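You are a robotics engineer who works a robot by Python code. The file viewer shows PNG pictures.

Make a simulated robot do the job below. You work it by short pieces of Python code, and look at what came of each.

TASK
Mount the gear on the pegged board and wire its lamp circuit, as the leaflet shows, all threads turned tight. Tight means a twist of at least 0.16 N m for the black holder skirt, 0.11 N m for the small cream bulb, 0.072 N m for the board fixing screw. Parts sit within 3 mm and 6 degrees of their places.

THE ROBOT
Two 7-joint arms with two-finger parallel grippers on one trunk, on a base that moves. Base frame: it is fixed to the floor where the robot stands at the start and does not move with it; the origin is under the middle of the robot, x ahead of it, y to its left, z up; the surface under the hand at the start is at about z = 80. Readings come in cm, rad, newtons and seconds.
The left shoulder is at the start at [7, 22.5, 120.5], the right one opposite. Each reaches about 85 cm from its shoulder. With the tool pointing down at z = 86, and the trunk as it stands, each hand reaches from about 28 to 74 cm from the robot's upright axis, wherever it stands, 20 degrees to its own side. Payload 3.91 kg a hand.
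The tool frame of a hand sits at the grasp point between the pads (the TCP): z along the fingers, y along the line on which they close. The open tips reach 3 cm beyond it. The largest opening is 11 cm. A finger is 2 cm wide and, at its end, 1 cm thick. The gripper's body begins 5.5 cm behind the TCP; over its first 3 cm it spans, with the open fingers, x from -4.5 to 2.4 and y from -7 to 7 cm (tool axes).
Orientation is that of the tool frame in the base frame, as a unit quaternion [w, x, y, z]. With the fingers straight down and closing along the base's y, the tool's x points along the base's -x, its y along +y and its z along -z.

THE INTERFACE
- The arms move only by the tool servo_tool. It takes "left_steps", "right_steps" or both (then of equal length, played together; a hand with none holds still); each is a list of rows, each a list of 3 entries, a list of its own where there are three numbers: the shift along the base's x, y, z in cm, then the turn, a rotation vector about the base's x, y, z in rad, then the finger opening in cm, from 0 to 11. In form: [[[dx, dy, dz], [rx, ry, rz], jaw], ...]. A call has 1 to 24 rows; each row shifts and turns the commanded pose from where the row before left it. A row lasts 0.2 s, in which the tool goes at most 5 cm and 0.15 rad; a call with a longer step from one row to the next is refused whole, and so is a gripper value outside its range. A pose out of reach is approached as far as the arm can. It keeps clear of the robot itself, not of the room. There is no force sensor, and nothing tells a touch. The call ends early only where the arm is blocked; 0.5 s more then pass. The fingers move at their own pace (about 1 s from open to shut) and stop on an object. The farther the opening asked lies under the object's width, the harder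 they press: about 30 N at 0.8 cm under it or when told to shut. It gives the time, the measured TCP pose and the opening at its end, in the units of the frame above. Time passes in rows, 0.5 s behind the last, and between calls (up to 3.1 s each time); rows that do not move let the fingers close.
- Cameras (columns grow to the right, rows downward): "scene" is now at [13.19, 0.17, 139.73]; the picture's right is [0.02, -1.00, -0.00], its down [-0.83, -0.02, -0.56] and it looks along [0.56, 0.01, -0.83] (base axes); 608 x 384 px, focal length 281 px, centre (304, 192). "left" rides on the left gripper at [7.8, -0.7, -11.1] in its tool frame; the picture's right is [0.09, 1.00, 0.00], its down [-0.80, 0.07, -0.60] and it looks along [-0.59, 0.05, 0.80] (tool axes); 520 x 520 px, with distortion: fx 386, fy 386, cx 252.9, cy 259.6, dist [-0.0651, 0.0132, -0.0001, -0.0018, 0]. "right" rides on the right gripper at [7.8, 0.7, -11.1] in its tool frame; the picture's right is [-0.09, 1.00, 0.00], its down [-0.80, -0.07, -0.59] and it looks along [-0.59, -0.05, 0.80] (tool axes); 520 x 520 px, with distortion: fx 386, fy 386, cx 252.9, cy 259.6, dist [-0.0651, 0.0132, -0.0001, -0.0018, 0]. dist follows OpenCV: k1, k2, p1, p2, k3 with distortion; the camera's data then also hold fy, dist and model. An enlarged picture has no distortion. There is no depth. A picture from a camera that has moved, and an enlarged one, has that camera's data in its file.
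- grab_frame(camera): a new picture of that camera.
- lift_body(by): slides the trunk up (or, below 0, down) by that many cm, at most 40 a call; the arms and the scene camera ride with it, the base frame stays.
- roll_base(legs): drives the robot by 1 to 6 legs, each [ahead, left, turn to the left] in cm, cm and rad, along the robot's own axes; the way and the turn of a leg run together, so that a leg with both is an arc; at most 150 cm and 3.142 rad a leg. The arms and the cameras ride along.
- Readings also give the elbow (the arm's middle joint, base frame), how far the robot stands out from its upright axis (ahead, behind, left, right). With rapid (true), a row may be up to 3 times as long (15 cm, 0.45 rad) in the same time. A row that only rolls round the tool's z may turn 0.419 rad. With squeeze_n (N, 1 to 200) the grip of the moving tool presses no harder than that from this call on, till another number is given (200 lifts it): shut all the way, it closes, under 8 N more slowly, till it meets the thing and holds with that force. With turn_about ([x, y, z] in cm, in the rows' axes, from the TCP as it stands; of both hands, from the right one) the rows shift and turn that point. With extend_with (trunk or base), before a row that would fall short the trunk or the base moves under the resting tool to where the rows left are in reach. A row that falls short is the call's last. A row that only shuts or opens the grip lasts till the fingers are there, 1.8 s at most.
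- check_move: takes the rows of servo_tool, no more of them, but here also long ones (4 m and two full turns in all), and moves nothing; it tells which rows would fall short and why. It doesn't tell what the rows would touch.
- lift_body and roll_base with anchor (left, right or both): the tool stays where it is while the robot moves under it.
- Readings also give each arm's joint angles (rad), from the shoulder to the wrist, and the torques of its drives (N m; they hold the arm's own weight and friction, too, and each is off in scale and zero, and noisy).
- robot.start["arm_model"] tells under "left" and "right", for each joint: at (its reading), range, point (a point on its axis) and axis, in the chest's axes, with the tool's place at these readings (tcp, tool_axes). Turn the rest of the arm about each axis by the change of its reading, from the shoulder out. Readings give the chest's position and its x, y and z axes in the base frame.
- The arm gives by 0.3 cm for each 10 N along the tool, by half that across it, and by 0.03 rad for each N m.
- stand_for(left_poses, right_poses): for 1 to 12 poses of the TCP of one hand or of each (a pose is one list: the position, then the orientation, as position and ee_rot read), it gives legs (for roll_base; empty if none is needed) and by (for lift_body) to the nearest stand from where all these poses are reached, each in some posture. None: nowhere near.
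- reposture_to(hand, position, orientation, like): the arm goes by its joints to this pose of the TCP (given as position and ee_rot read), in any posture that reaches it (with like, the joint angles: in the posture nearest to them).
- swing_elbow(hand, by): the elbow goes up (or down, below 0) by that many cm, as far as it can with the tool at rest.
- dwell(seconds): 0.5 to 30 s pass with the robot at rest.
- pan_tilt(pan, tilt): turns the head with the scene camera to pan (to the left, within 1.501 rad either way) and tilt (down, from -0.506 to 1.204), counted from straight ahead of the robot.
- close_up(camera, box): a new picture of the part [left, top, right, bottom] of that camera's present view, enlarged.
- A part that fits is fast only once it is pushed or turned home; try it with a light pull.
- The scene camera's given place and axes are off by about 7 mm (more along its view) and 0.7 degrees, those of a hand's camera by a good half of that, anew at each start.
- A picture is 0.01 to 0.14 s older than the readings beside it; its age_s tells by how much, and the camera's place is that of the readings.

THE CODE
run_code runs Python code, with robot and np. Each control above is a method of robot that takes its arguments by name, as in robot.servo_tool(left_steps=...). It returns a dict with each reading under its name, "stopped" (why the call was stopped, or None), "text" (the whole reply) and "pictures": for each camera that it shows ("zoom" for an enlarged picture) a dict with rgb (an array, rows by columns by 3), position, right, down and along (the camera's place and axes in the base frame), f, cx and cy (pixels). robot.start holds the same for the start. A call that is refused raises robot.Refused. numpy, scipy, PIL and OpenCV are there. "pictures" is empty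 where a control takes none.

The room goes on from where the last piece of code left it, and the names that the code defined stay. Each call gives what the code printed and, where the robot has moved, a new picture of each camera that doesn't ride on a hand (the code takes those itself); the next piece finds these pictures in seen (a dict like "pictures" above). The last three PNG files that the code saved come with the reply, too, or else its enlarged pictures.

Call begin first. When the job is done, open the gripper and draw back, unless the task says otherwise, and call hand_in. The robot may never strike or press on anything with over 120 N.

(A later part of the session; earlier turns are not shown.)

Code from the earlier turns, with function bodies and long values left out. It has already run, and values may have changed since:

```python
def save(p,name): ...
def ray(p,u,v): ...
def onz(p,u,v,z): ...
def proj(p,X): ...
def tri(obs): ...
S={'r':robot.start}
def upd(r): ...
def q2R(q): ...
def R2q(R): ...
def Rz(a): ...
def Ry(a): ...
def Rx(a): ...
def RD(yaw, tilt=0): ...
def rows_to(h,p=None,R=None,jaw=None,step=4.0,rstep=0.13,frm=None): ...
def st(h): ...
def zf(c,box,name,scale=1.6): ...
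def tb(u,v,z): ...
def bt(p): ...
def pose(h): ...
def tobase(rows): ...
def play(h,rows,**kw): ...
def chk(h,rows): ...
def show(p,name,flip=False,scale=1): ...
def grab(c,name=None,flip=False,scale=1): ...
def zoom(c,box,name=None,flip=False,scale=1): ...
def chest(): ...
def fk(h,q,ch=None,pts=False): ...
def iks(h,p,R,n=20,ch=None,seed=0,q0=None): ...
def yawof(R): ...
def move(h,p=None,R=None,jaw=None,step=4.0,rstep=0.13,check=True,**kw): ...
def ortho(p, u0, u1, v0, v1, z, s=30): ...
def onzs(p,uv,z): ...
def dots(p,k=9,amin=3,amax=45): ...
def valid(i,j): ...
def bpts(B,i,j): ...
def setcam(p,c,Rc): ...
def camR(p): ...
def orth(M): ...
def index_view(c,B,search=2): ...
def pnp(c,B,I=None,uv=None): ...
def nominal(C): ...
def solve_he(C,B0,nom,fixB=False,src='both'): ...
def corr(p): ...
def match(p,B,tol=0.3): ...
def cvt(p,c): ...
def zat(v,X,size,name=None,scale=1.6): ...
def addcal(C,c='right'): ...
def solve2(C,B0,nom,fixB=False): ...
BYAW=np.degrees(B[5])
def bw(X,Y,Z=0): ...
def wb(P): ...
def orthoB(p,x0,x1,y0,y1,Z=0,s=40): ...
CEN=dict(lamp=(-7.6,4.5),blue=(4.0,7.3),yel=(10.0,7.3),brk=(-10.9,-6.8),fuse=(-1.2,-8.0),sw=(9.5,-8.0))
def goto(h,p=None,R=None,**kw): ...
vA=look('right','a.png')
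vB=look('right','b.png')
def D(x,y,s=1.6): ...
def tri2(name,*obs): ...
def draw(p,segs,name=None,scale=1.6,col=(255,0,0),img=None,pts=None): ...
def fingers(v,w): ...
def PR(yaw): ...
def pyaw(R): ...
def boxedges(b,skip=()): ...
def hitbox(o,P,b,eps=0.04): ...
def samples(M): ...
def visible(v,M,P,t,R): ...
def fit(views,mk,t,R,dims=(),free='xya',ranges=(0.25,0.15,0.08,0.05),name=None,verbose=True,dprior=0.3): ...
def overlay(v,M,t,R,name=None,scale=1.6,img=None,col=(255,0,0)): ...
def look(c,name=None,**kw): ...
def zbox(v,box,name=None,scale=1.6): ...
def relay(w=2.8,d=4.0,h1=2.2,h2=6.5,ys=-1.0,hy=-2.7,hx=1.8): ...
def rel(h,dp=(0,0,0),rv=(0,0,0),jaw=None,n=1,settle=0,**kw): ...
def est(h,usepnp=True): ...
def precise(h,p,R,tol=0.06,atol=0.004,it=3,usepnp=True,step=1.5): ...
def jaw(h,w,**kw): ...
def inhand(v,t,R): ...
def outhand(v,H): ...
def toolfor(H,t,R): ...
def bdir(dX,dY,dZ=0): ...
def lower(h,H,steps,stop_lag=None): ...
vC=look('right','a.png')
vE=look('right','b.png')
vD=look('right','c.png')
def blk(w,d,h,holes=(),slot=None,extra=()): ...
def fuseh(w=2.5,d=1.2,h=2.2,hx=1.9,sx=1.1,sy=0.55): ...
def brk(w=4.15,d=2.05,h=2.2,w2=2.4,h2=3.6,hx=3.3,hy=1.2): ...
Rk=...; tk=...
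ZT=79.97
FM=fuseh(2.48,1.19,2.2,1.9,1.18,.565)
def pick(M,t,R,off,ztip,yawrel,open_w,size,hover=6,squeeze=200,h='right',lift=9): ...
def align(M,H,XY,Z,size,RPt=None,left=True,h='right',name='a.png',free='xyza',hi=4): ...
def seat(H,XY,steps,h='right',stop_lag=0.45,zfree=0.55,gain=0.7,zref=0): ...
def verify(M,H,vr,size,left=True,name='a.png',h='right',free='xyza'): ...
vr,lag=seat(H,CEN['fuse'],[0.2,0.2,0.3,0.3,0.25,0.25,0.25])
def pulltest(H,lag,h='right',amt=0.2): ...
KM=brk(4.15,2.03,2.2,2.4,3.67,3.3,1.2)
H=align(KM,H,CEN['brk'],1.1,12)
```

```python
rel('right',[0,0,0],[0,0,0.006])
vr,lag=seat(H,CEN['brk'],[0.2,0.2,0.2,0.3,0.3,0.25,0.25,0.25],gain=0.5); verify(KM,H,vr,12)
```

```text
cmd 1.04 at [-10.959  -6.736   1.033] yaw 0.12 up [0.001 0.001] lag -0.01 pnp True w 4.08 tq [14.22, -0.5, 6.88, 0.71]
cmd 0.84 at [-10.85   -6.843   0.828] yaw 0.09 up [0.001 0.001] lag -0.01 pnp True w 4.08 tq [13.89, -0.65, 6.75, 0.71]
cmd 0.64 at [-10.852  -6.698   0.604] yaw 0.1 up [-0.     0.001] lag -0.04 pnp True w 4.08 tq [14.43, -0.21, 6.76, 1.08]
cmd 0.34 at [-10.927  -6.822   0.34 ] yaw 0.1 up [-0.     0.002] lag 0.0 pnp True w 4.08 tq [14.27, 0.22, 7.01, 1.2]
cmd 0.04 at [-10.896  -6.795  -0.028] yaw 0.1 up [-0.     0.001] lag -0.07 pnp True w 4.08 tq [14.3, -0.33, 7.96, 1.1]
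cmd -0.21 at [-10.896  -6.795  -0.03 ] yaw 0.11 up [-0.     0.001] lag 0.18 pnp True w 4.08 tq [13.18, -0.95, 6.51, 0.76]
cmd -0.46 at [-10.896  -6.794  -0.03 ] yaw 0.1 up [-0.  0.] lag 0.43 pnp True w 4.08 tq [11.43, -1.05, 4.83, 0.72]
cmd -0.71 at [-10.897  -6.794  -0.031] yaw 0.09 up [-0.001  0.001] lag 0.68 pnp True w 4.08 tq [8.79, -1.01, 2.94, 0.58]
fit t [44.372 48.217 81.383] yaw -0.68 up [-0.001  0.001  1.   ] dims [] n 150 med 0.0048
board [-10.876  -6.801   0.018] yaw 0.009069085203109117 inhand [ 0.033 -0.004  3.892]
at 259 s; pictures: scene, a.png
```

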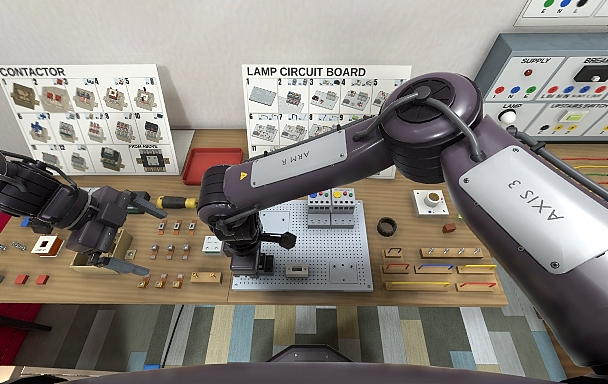

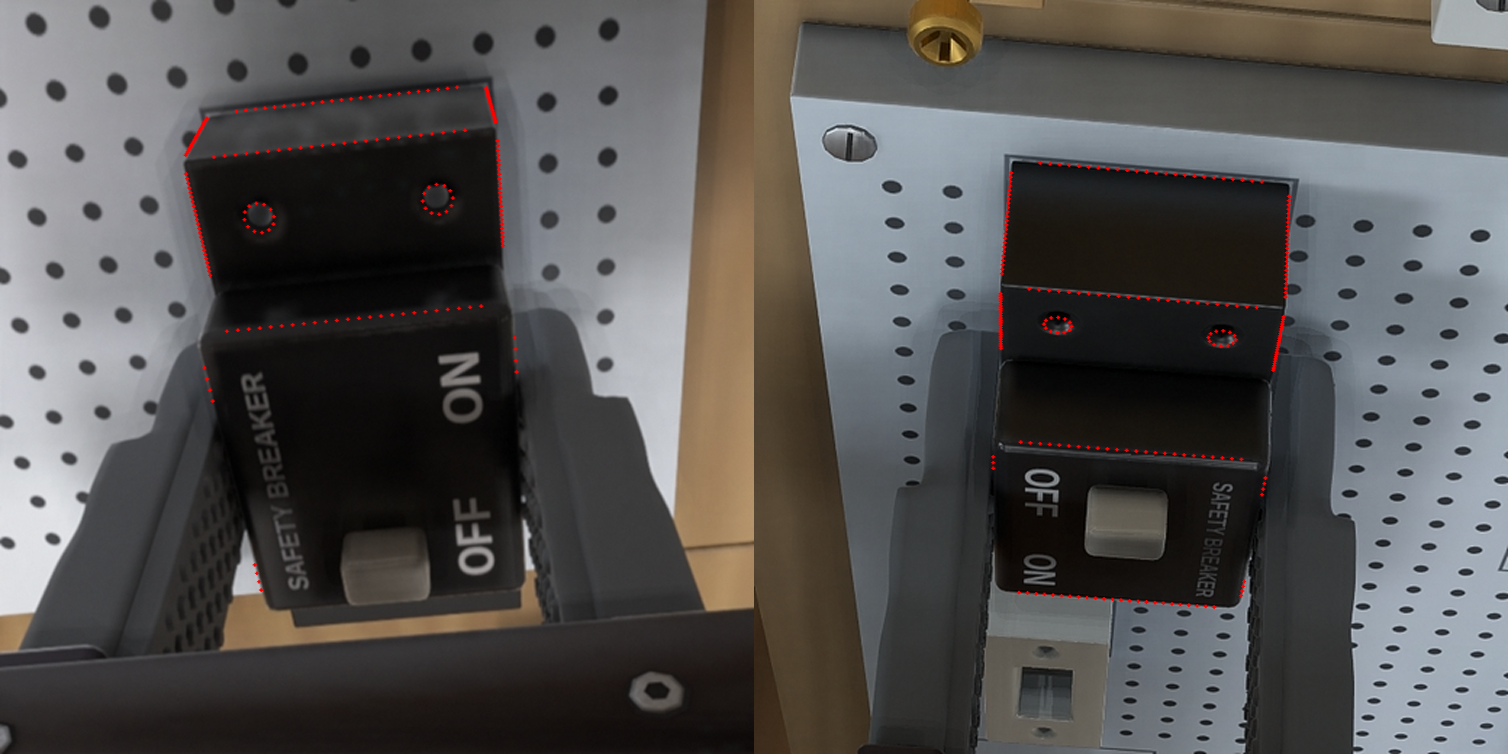

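```python
pulltest(H,lag); jaw('right',6); rel('right',[0,0,11],n=4)
def lamp(w=3.8,h=2.2,sx=2.8,hw=3.0,ro=1.75,ri=1.25,h2=4.1):
    M=blk(w,w,h,[(-sx,sx,.27),(sx,-sx,.27),(0,-hw,.2),(hw,0,.2)],extra=[[-ro*.9,ro*.9,-ro*.9,ro*.9,h,h2]])
    M['circles']+=[((0,0,h2),ro),((0,0,h2),ri)]; return M
move('right',[50,16,96],RD(90)); move('right',[61,1,93],RD(90),jaw=9.6); upd(robot.dwell(seconds=0.5))
v1=look('right'); z1=zat(v1,[61.6,3,82],12)
for n,a,b in [('wireF',(357,85),(266,345))]: tri2(n,(vC,a),(vD,b))
tri2('wireR',(vE,(115,199)),(vD,(216,406))); tri2('scr',(vE,(191,200)),(vD,(207,356))); tri2('scr2',(vC,(202,188)),(vD,(346,443)))
tl,Rl,dml=fit([z1,vB,vD,vC],lamp,[61.6,3.03,ZT],PR(-0.5),dims=[3.8,2.2,2.8,3.0,1.75,1.25,4.1],free='xya',name='a.png')
```

```text
pull: moved 0.001
width 5.95
right tool [60.963  0.932 93.054] yaw 90.24 z [ 0.     0.003 -1.   ] w 9.6
wireF [58.45  3.17 82.09] [[-0.3, 0.5], [-0.3, -0.2]]
wireR [61.5   0.04 82.1 ] [[-0.4, 0.2], [-0.1, -0.3]]
scr [58.73  0.39 82.14] [[-0.1, 0.0], [-0.0, -0.1]]
scr2 [64.47  5.91 81.97] [[-0.3, 0.6], [-0.3, -0.3]]
fit t [61.554  3.091 79.97 ] yaw -0.7 up [0. 0. 1.] dims [3.781 2.276 2.764 3.139 1.766 1.327 4.646] n 277 med 0.0086
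at 268 s; pictures: scene, a.png
```

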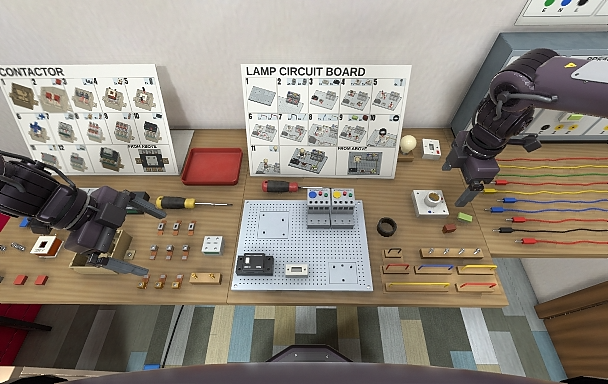

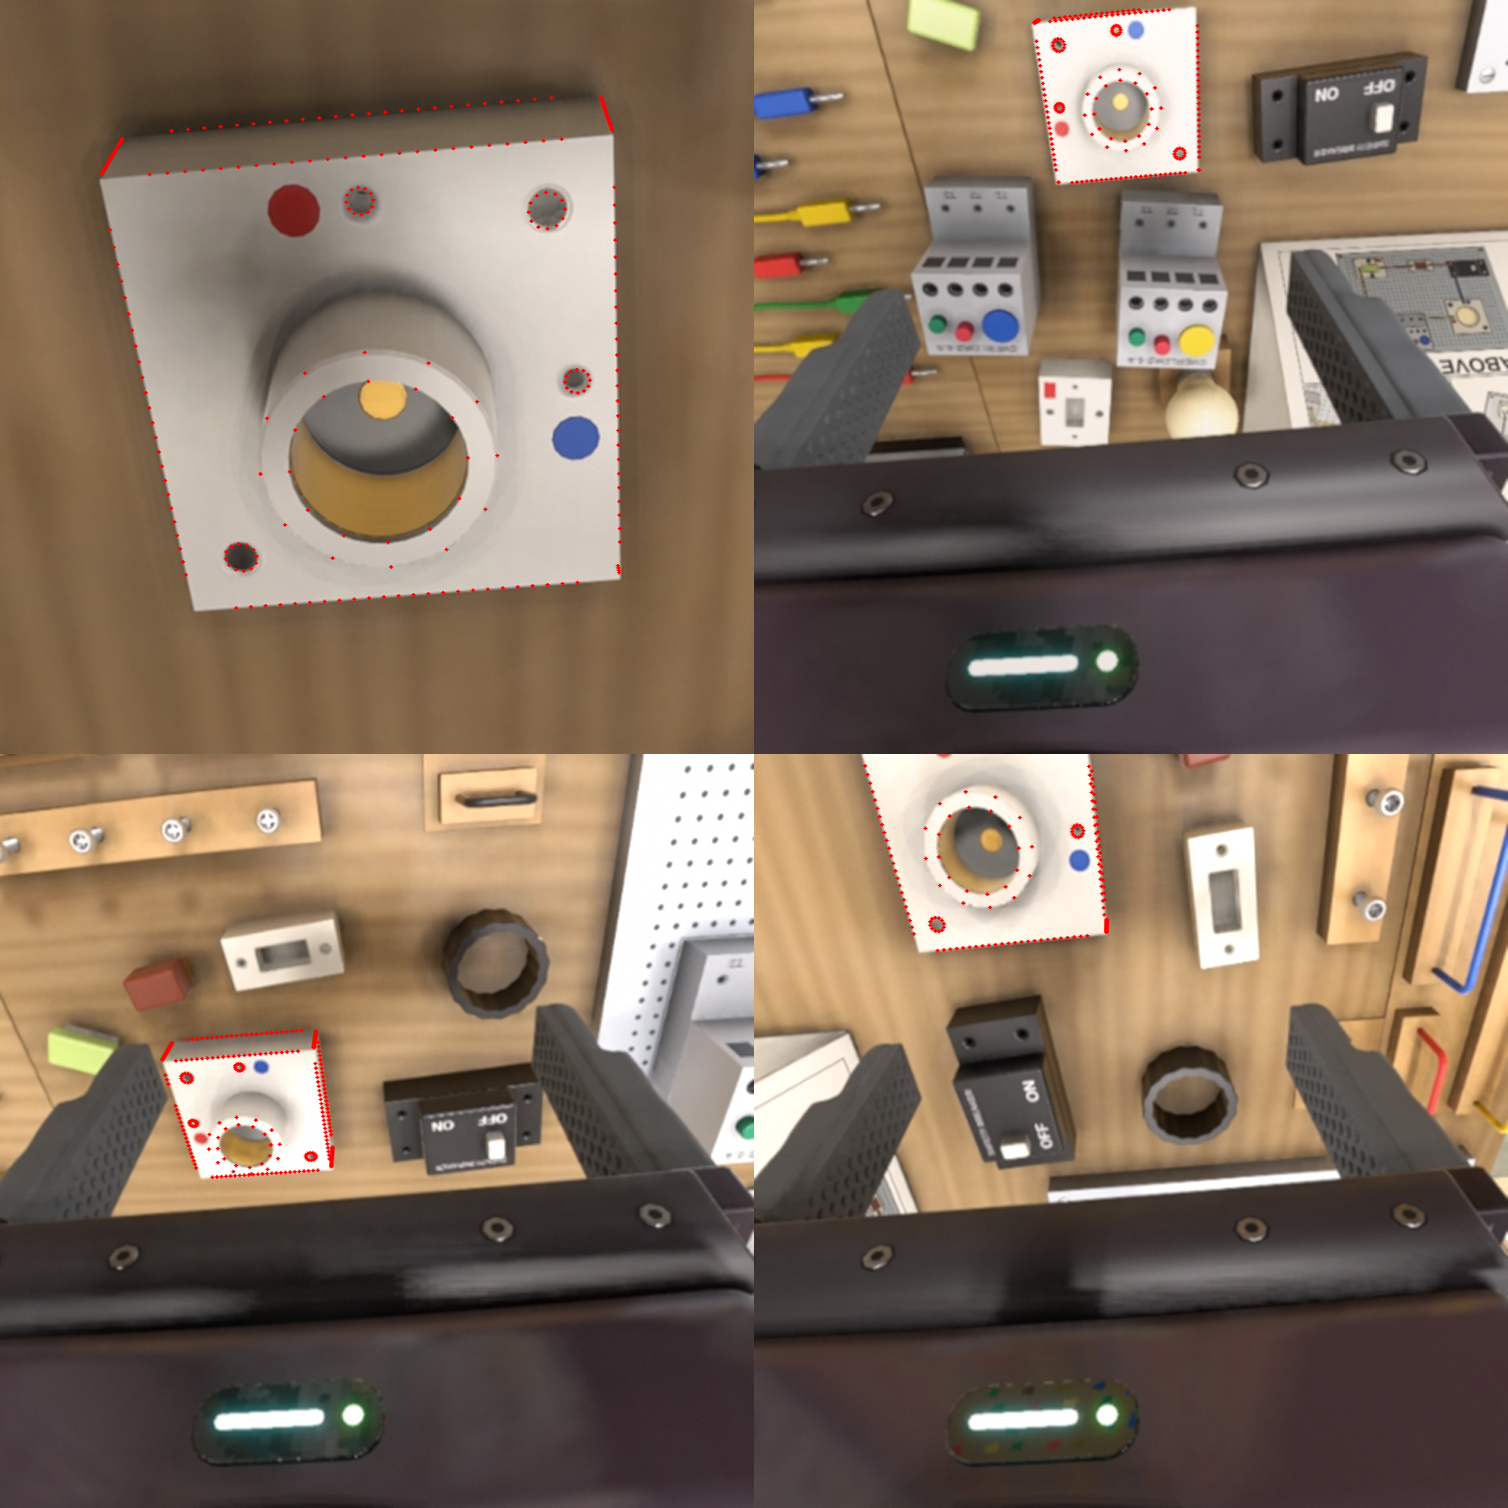

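```python
LM=lamp(3.78,2.2,2.8,3.1,1.77,1.33,4.6)
H=pick(LM,tl,Rl,(0,0),0.6,90,9.4,11,lift=12)
```

```text
fit t [61.61  3.19 79.97] yaw -0.59 up [0. 0. 1.] dims [] n 90 med 0.0065
right precise err [-0.079 -0.008 -0.034] [ 0.002 -0.002  0.002] pnp False it 2
width 7.6
right tool [61.754  3.219 83.677] yaw 89.21 z [-0.005 -0.003 -1.   ] w 7.6
fit t [61.741  3.12  79.97 ] yaw -0.7 up [0. 0. 1.] dims [] n 73 med 0.0051
(array([ 0.086, -0.007,  3.707]), array([[ 1.   , -0.002,  0.003],
       [-0.002, -1.   ,  0.005],
       [ 0.003, -0.005, -1.   ]]))
right tool [61.751  3.319 97.57 ] yaw 89.24 z [-0.006 -0.002 -1.   ] w 7.6
fit t [61.735  3.222 93.865] yaw -0.67 up [ 0.001 -0.001  1.   ] dims [] n 77 med 0.0031
(array([ 0.09 , -0.006,  3.705]), array([[ 1.   , -0.001,  0.003],
       [-0.001, -1.   ,  0.005],
       [ 0.003, -0.005, -1.   ]]))
at 277 s; pictures: scene, a.png, b.png
```

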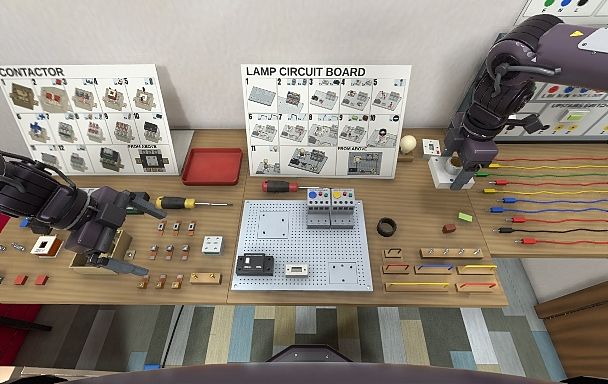

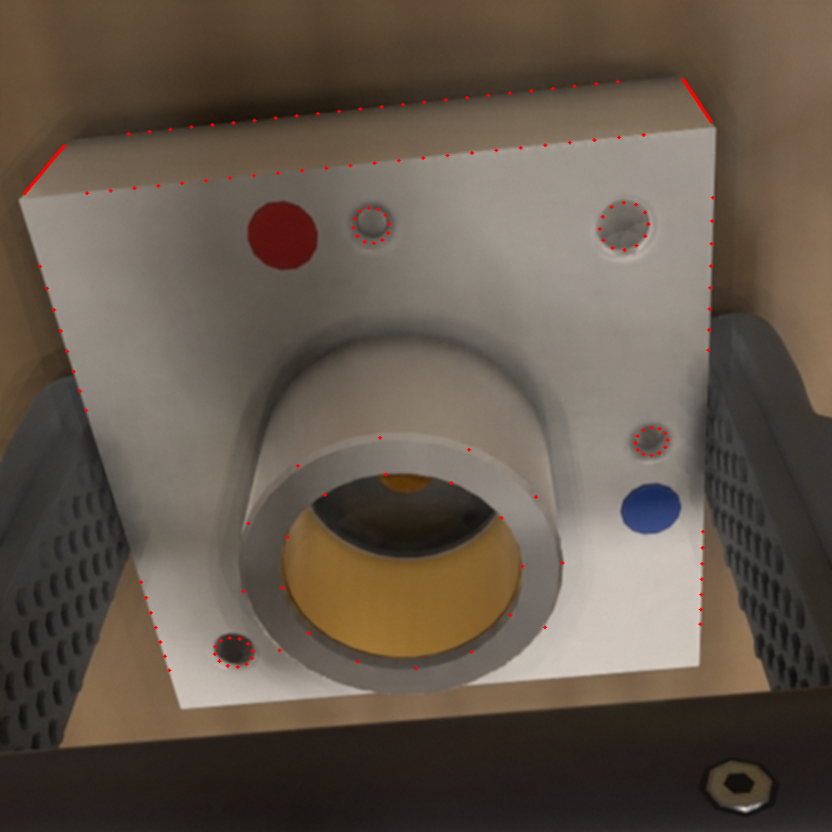

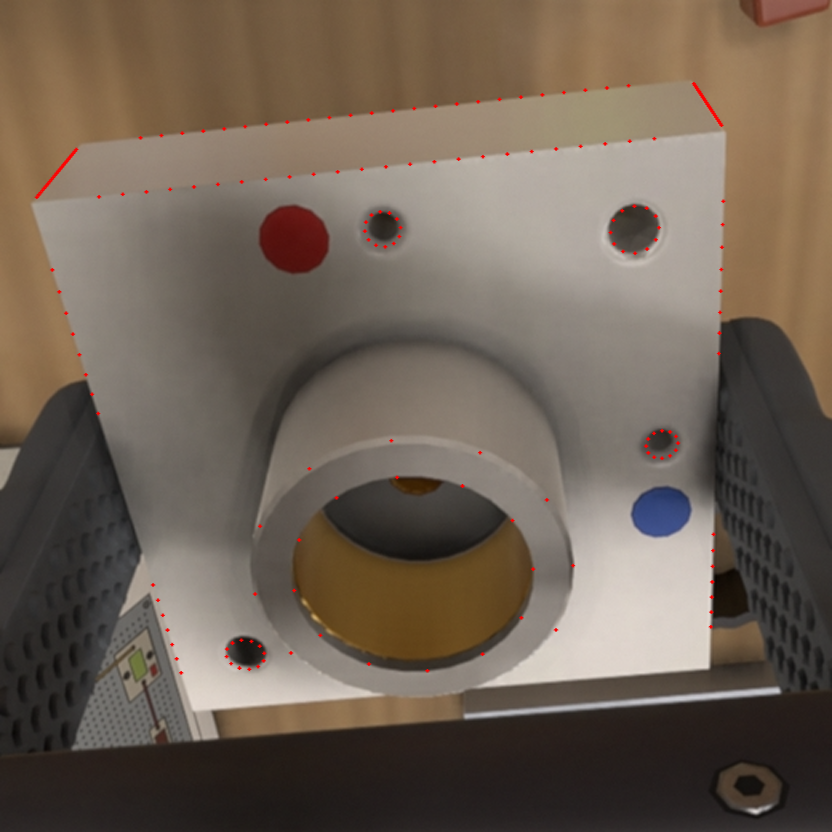

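```python
move('left',[53,66,97],RD(-90,30))
move('right',[54,25,98],RD(90))
H=align(LM,H,CEN['lamp'],1.1,12); st('right')
```

```text
right precise err [0.005 0.08  0.054] [-0.003 -0.007  0.002] pnp True it 1
right precise err [-0.053  0.024  0.073] [-0.002  0.001  0.002] pnp True it 2
pnp n 157 rms 0.08 d [ 0.048 -0.038 -0.001 -0.001 -0.001 -0.   ]
left tool [53.033 66.278 97.062] yaw -89.71 z [ 0.002 -0.502 -0.865] w 11.0
fit t [55.686 44.792 82.365] yaw -0.55 up [-0.001 -0.002  1.   ] dims [] n 140 med 0.0069
board [-7.588  4.554  1.   ] yaw 0.13711474412335178 [ 0.085 -0.003  3.731]
right t 286.8 p [55.75 44.93 86.15] z [-0.004 -0.002 -1.   ] yaw 89.2 w 7.6 q [ 1.52 -0.23 -2.13  1.07 -1.06  0.21  1.38] tq [17.29, 0.47, 5.65, -0.62, 0.06, 0.06, 0.0]
at 287 s; pictures: scene, a.png
```

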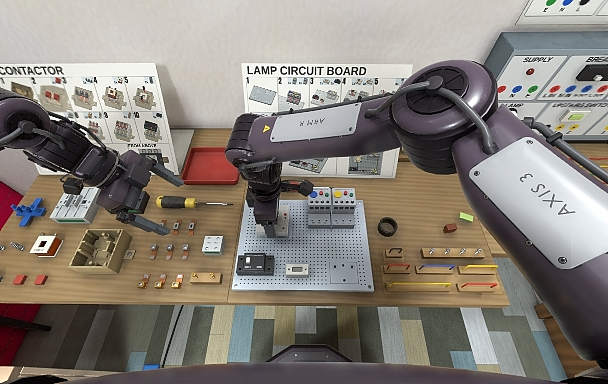

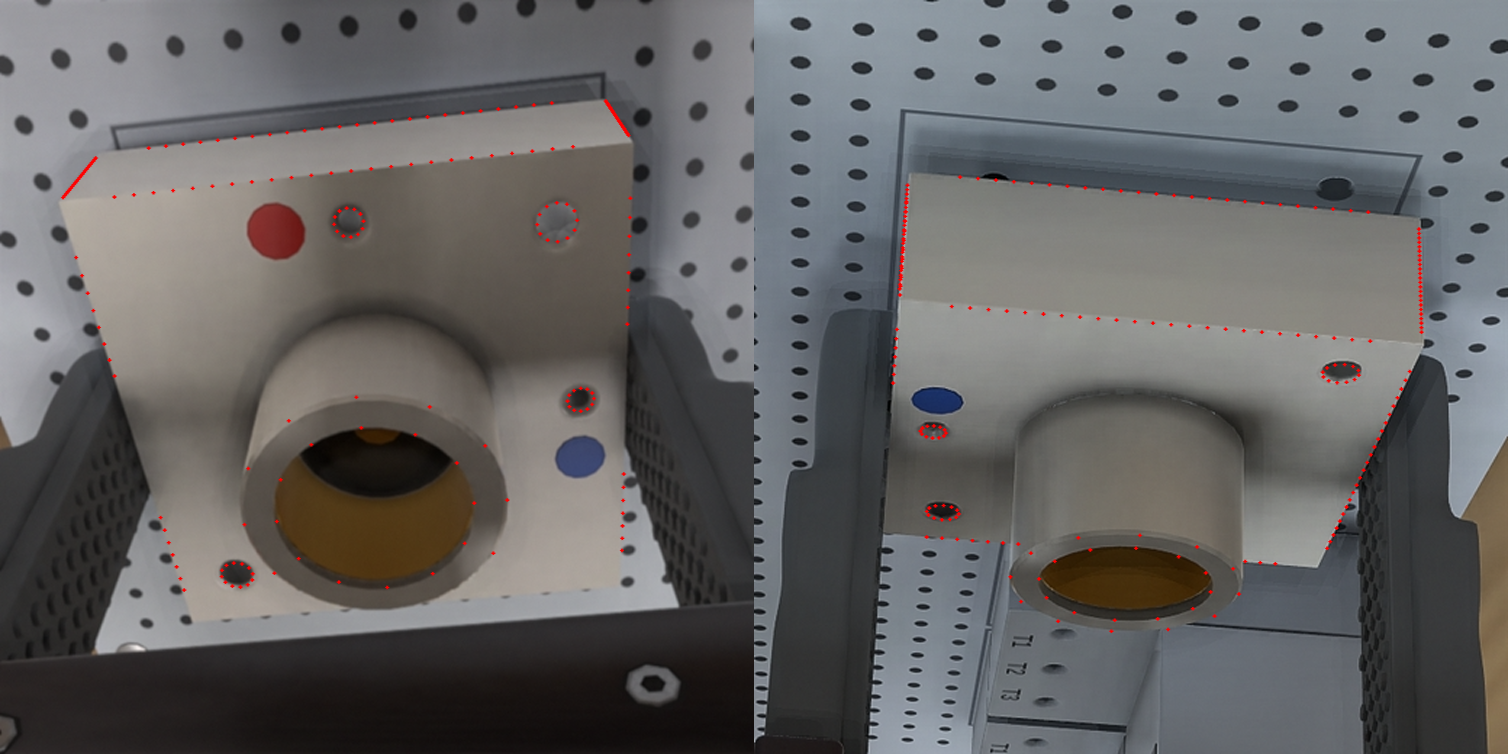

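```python
vr,lag=seat(H,CEN['lamp'],[0.2,0.2,0.3,0.3,0.25,0.25,0.25],gain=0.5); verify(LM,H,vr,12)
```

```text
cmd 0.8 at [-7.518  4.509  0.858] yaw 0.13 up [-0.001 -0.001] lag 0.06 pnp True w 7.6 tq [16.96, 0.57, 5.72, -0.49]
cmd 0.6 at [-7.648  4.426  0.644] yaw 0.16 up [-0.001 -0.002] lag 0.04 pnp True w 7.6 tq [16.64, -0.16, 5.54, -0.61]
cmd 0.3 at [-7.607  4.469  0.34 ] yaw 0.19 up [-0.001 -0.002] lag 0.04 pnp True w 7.6 tq [16.86, 0.6, 5.63, -0.37]
cmd -0.0 at [-7.558  4.496  0.016] yaw 0.16 up [-0.001 -0.002] lag 0.02 pnp True w 7.6 tq [16.73, 0.77, 5.51, -0.33]
cmd -0.25 at [-7.573  4.513 -0.03 ] yaw 0.15 up [-0.001 -0.002] lag 0.22 pnp True w 7.6 tq [16.06, 0.27, 5.12, -0.57]
cmd -0.5 at [-7.581  4.515 -0.03 ] yaw 0.17 up [-0.001 -0.001] lag 0.47 pnp True w 7.6 tq [12.81, 0.65, 4.18, -0.13]
fit t [55.656 44.793 81.295] yaw -0.88 up [-0.001 -0.001  1.   ] dims [] n 159 med 0.0117
board [-7.589  4.523 -0.07 ] yaw -0.18701580287678699 inhand [ 0.077 -0.011  3.771]
at 291 s; pictures: scene, a.png
```

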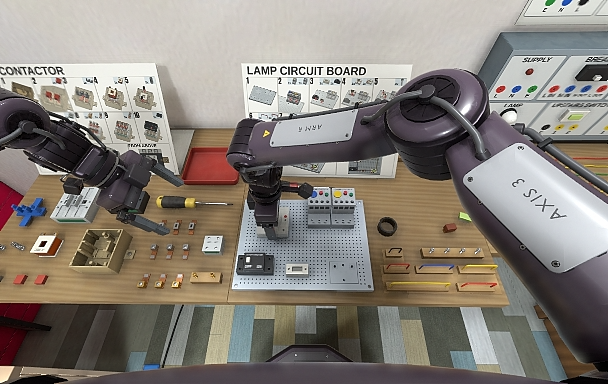

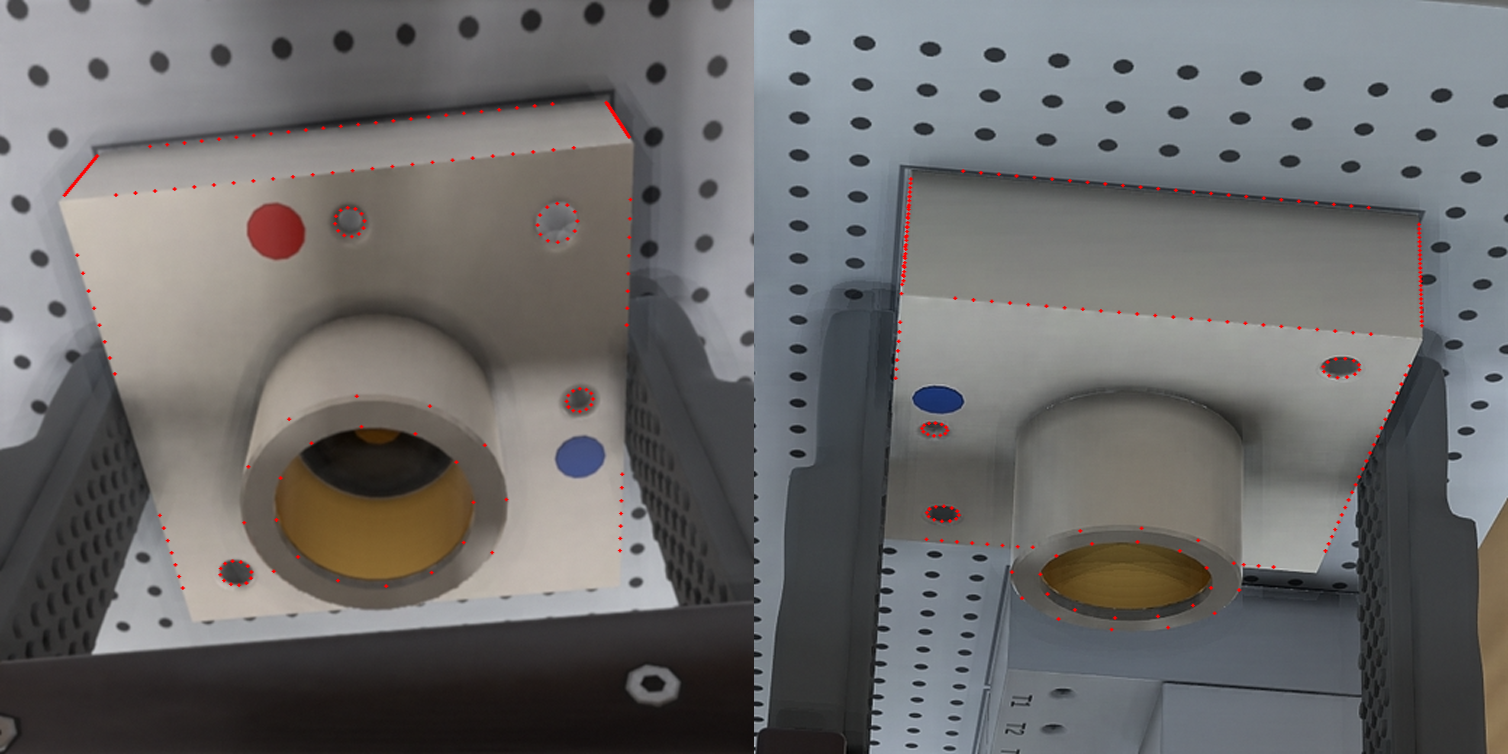

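```python
pulltest(H,lag); jaw('right',9.4); rel('right',[0,0,13],n=5)
move('right',[58,20,99],RD(80)); move('right',[68,-2,98],RD(0))
scn=grab('scene'); print('wall',onz(scn,330,129,80),onz(scn,200,130,80), chest()[0])
for yaw in(-8,82):
    print(yaw,chk('right',rows_to('right',[81.5,-2.2,92],RD(yaw))+[[[0,0,-4.2],[0,0,0],9.4]]*2))
    print([q.round(2) for q in iks('right',np.array([81.5,-2.2,83.6]),RD(yaw),n=1,q0=np.array(S['r']['right_joint angles']))])
print([q.round(2) for q in iks('right',np.array([43,27.8,85]),RD(0),n=1,q0=np.array(S['r']['right_joint angles']))])
```

```text
pull: moved 0.212
width 9.38
wall [93.208 26.59  80.   ] [92.813 70.998 80.   ] [  8.8    35.777 128.32 ]
-8 right hand would fall short: row 2, 3, 4, 5, 6 (row 2: joint 3 at its end (1 is at the shoulder); short by 0.8 cm and 0.0 rad; no clear posture reaches the last pose from here; it does with the base 10.0 cm ahead and 0.0 to the left and the trunk moved by -15.0; with extend_with the robot looks for a place from which the rows are in reach)
[]
82 right hand would fall short: row 6, 7, 8, 9, 10, 11, 12, 13, 14 (row 6: joint 3 at its end (1 is at the shoulder); short by 0.7 cm and 0.052 rad; no clear posture reaches the last pose from here; it does with the base 10.0 cm ahead and 0.0 to the left and the trunk moved by -15.0; with extend_with the robot looks for a place from which the rows are in reach)
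[]
[array([ 1.32,  0.49, -1.89,  1.89, -1.22, -0.34,  2.94])]
at 300 s; pictures: scene
```

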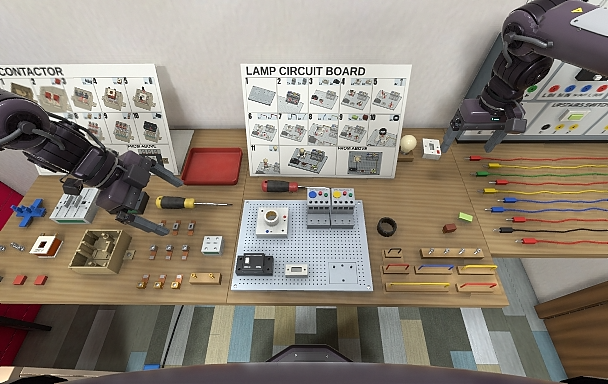

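```python
move('left',[46,64,116],RD(-90,10)); move('right',[58,4,110],RD(0))
r=upd(robot.lift_body(by=-10)); r=upd(robot.roll_base(legs=[[11,-8,0]])); print(r['stopped'],bt(np.r_[r['robot x, y, heading'][:2],0]),r['robot x, y, heading'][2],r['stands out']); st('right'); st('left')
print(chk('right',rows_to('right',[81.5,-2.2,92],RD(-8))+[[[0,0,-4.2],[0,0,0],9.4]]*2))
```

```text
None [19.395 28.035  0.   ] -0.268 [55.2, 26.5, 57.4, 52.6]
right t 307.6 p [69.11 -4.13 99.93] z [-0.002 -0.002 -1.   ] yaw -0.1 w 9.38 q [ 2.24  0.88 -2.24  1.69 -1.4   0.38  2.27] tq [14.89, -3.64, 7.29, -1.36, 0.03, -0.02, 0.01]
left t 307.6 p [ 57.32  55.95 106.07] z [ 0.001 -0.172 -0.985] yaw -90.1 w 11.0 q [ 2.73  1.18 -2.39  2.16 -1.47  0.57  0.88] tq [9.4, -6.23, 7.92, -2.75, 0.17, 0.06, 0.09]
every row is in reach
at 308 s; pictures: scene
```

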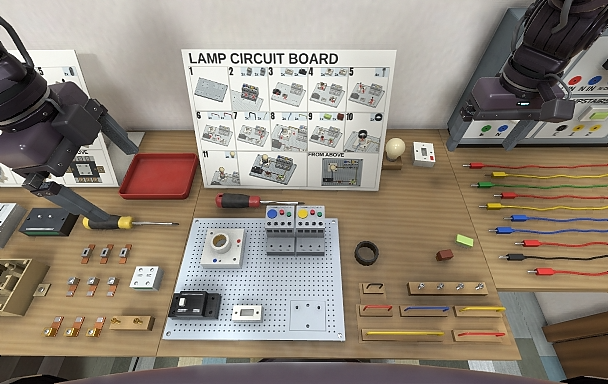

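```python
move('right',[78,-2.2,94],RD(-8),jaw=6.6); upd(robot.dwell(seconds=0.5))
v1=look('right','b.png'); z1=zat(v1,[81.5,-2.2,81.5],10); st('right')
def swb(w=3.15,d=2.45,h=2.2,hx=2.3,hy=1.75,sx=1.2,sy=0.6): return blk(w,d,h,[(-hx,0,.2),(hx,0,.2),(0,hy,.27),(0,-hy,.27)],(sx,sy))
ts,Rs,dms=fit([z1,vA,vB],swb,[81.45,-2.2,ZT],PR(82),dims=[3.15,2.45,2.2,2.3,1.75,1.2,.6],free='xya',name='a.png',ranges=(.4,.25,.15,.08,.05))
```

```text
right tool [78.007 -2.133 93.975] yaw -7.83 z [-0.001 -0.006 -1.   ] w 6.61
right t 309.7 p [78.07 -2.11 94.03] z [-0.002 -0.006 -1.   ] yaw -7.8 w 6.61 q [ 1.96  0.6  -2.22  1.24 -1.26  0.43  2.31] tq [18.45, -0.98, 6.16, -2.06, 0.12, 0.03, -0.03]
fit t [81.341 -2.155 79.97 ] yaw 81.33 up [0. 0. 1.] dims [3.104 2.422 2.251 2.353 1.742 1.345 0.605] n 310 med 0.0125
at 310 s; pictures: scene, b.png, a.png
```

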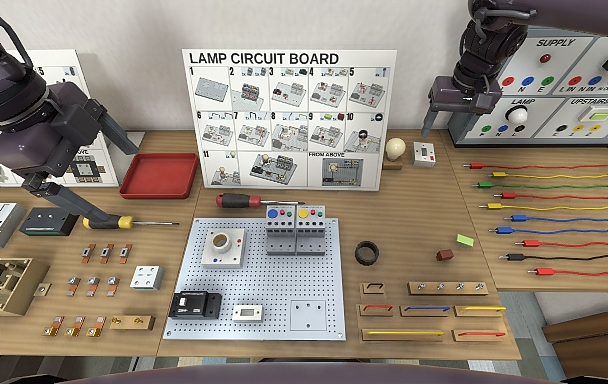

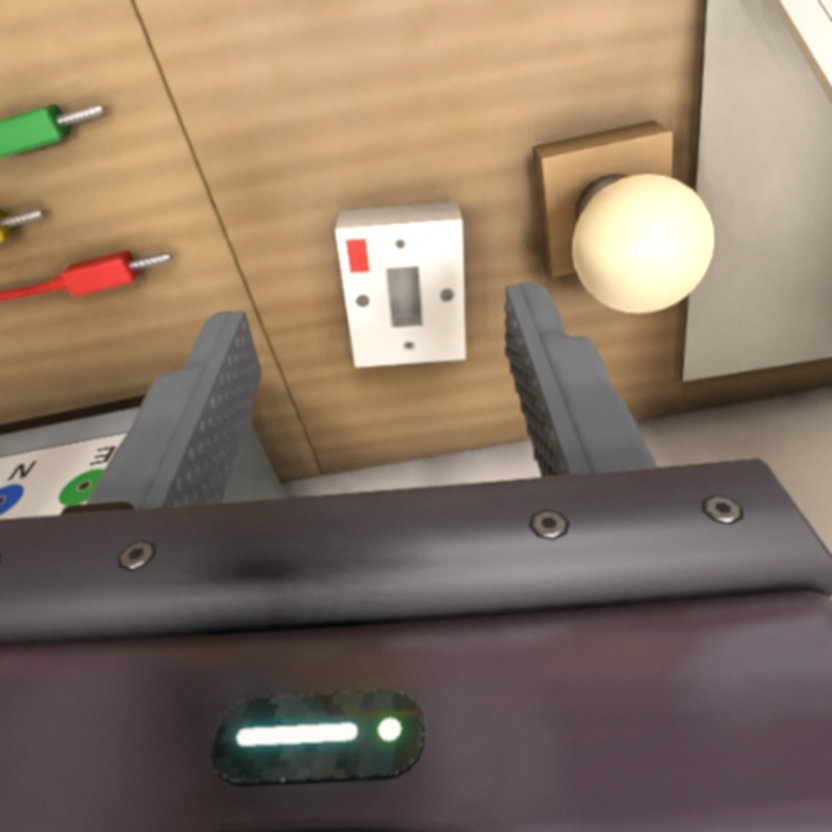

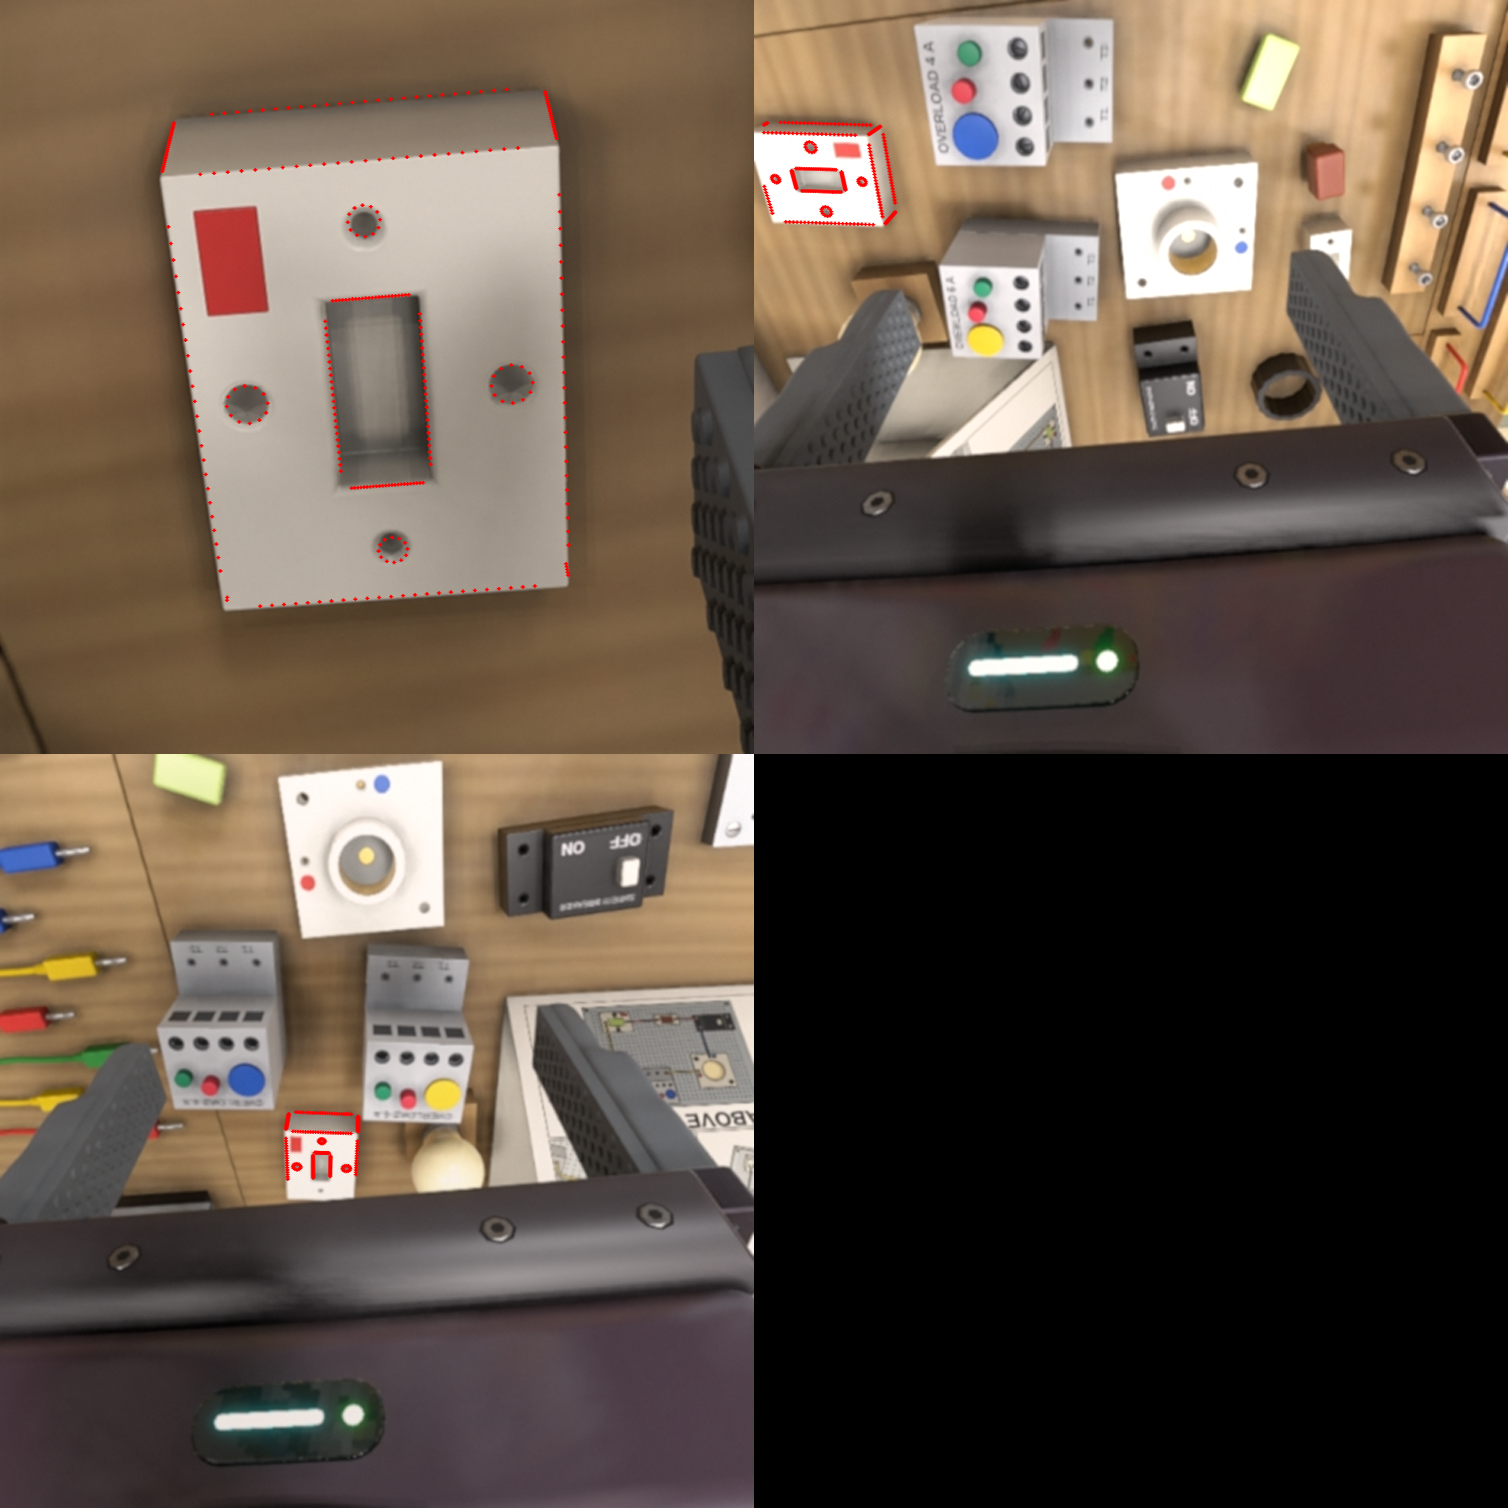

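```python
Xb=tri2('bulb',(v1,(643,243)),(vB,(494,461))); print('r',70/1.6/386*((Xb-v1['position'])@v1['along']))
SM=swb(3.12,2.43,2.2,2.35,1.75,1.345,0.605)
H=pick(SM,ts,Rs,(0,0),0.8,-90,6.4,10,lift=10)
```

```text
bulb [79.4   6.29 85.97] [[-0.8, -0.3], [0.4, 0.2]]
r 2.269394072958353
fit t [81.434 -2.077 79.97 ] yaw 81.24 up [0. 0. 1.] dims [] n 106 med 0.0063
right precise err [-0.041  0.056 -0.015] [ 0.004  0.001 -0.004] pnp False it 2
width 4.89
right tool [81.406 -2.041 83.748] yaw -8.53 z [-0.003 -0.004 -1.   ] w 4.89
fit t [81.26  -2.004 79.97 ] yaw 81.43 up [0. 0. 1.] dims [] n 85 med 0.0082
(array([0.141, 0.032, 3.778]), array([[-1.   , -0.001,  0.002],
       [-0.001,  1.   , -0.005],
       [-0.002, -0.005, -1.   ]]))
right tool [81.47  -2.127 95.856] yaw -8.57 z [-0.005 -0.004 -1.   ] w 4.89
fit t [81.352 -2.119 91.952] yaw 81.33 up [ 0.002 -0.     1.   ] dims [] n 96 med 0.004
(array([0.102, 0.009, 3.905]), array([[-1.   , -0.002,  0.002],
       [-0.002,  1.   , -0.005],
       [-0.002, -0.005, -1.   ]]))
at 320 s; pictures: scene, a.png, b.png
```

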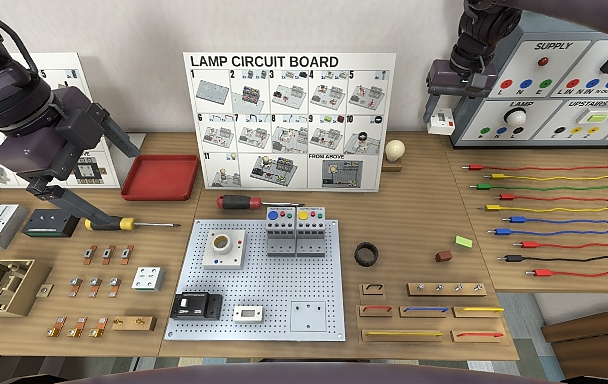

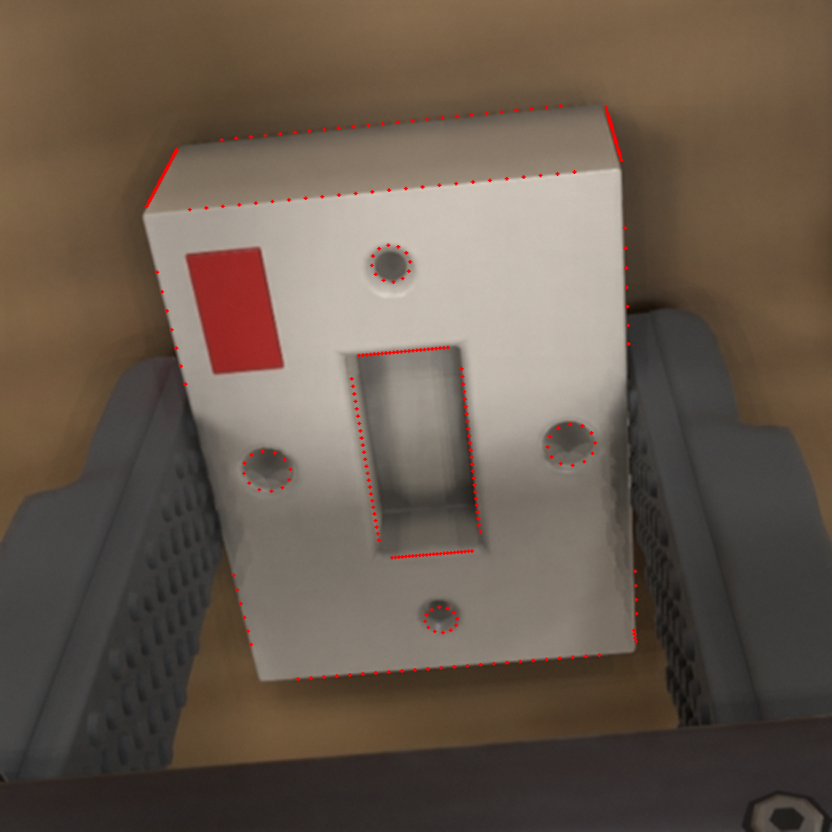

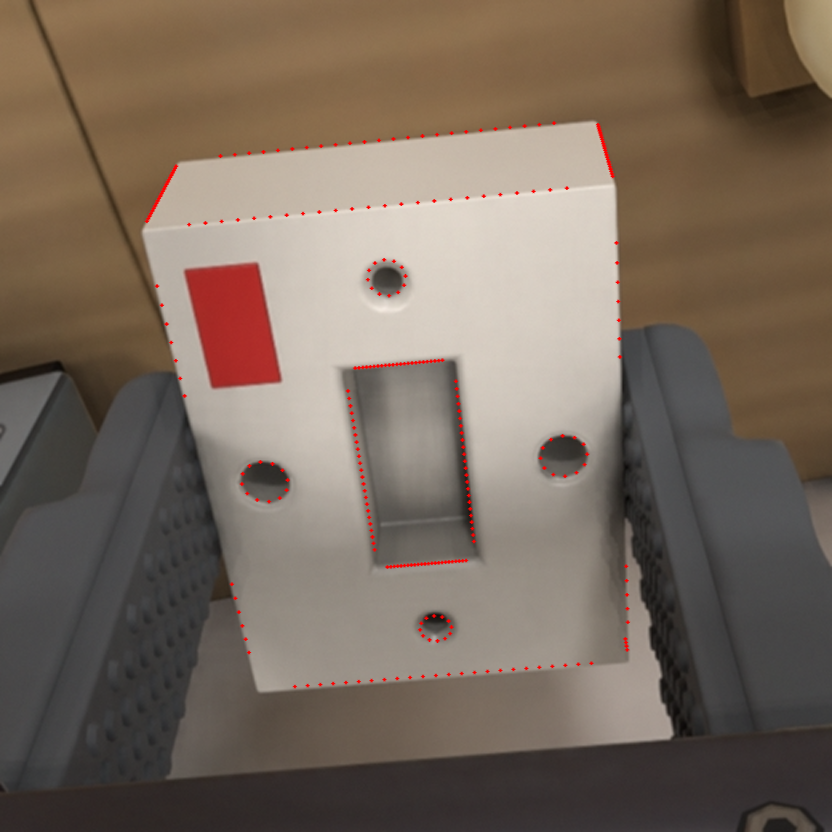

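```python
move('right',[66,-2,99],RD(0))
r=upd(robot.roll_base(legs=[[-11,8,0]])); r=upd(robot.lift_body(by=10)); print(r['stopped'],bt(np.r_[r['robot x, y, heading'][:2],0]),r['robot x, y, heading'][2],chest()[0]); st('right'); st('left')
move('right',[52,18,101],RD(100)); move('right',[48,24,99],RD(200)); move('right',[45,27,97],RD(269))
move('left',[46,58,98],RD(-90,35))
v=look('right','b.png'); st('right')
```

```text
None [ 8.337 36.036  0.   ] -0.266 [  8.687  35.891 128.5  ]
right t 325.1 p [ 54.94   6.04 109.09] z [ 0.003  0.004 -1.   ] yaw 0.1 w 4.89 q [ 2.24  0.95 -2.21  1.85 -1.39  0.34  2.38] tq [13.83, -3.3, 7.55, -1.07, 0.05, 0.17, -0.06]
left t 325.1 p [ 46.15  64.07 115.99] z [-0.    -0.173 -0.985] yaw -90.1 w 11.0 q [ 2.73  1.19 -2.39  2.16 -1.47  0.57  0.88] tq [9.88, -8.16, 7.79, -2.93, 0.08, 0.05, -0.02]
pnp n 120 rms 0.1 d [ 0.017  0.028  0.059 -0.     0.     0.001]
right tool [45.073 27.003 96.935] yaw -91.01 z [-0.007 -0.    -1.   ] w 4.89
right t 336.3 p [45.17 27.02 96.87] z [-0.007  0.001 -1.   ] yaw -91.0 w 4.89 q [ 2.07  0.35 -2.29  2.13 -0.89  0.14 -1.47] tq [13.95, 1.6, 5.58, 0.2, 0.12, 0.11, 0.01]
at 336 s; pictures: scene, b.png
```

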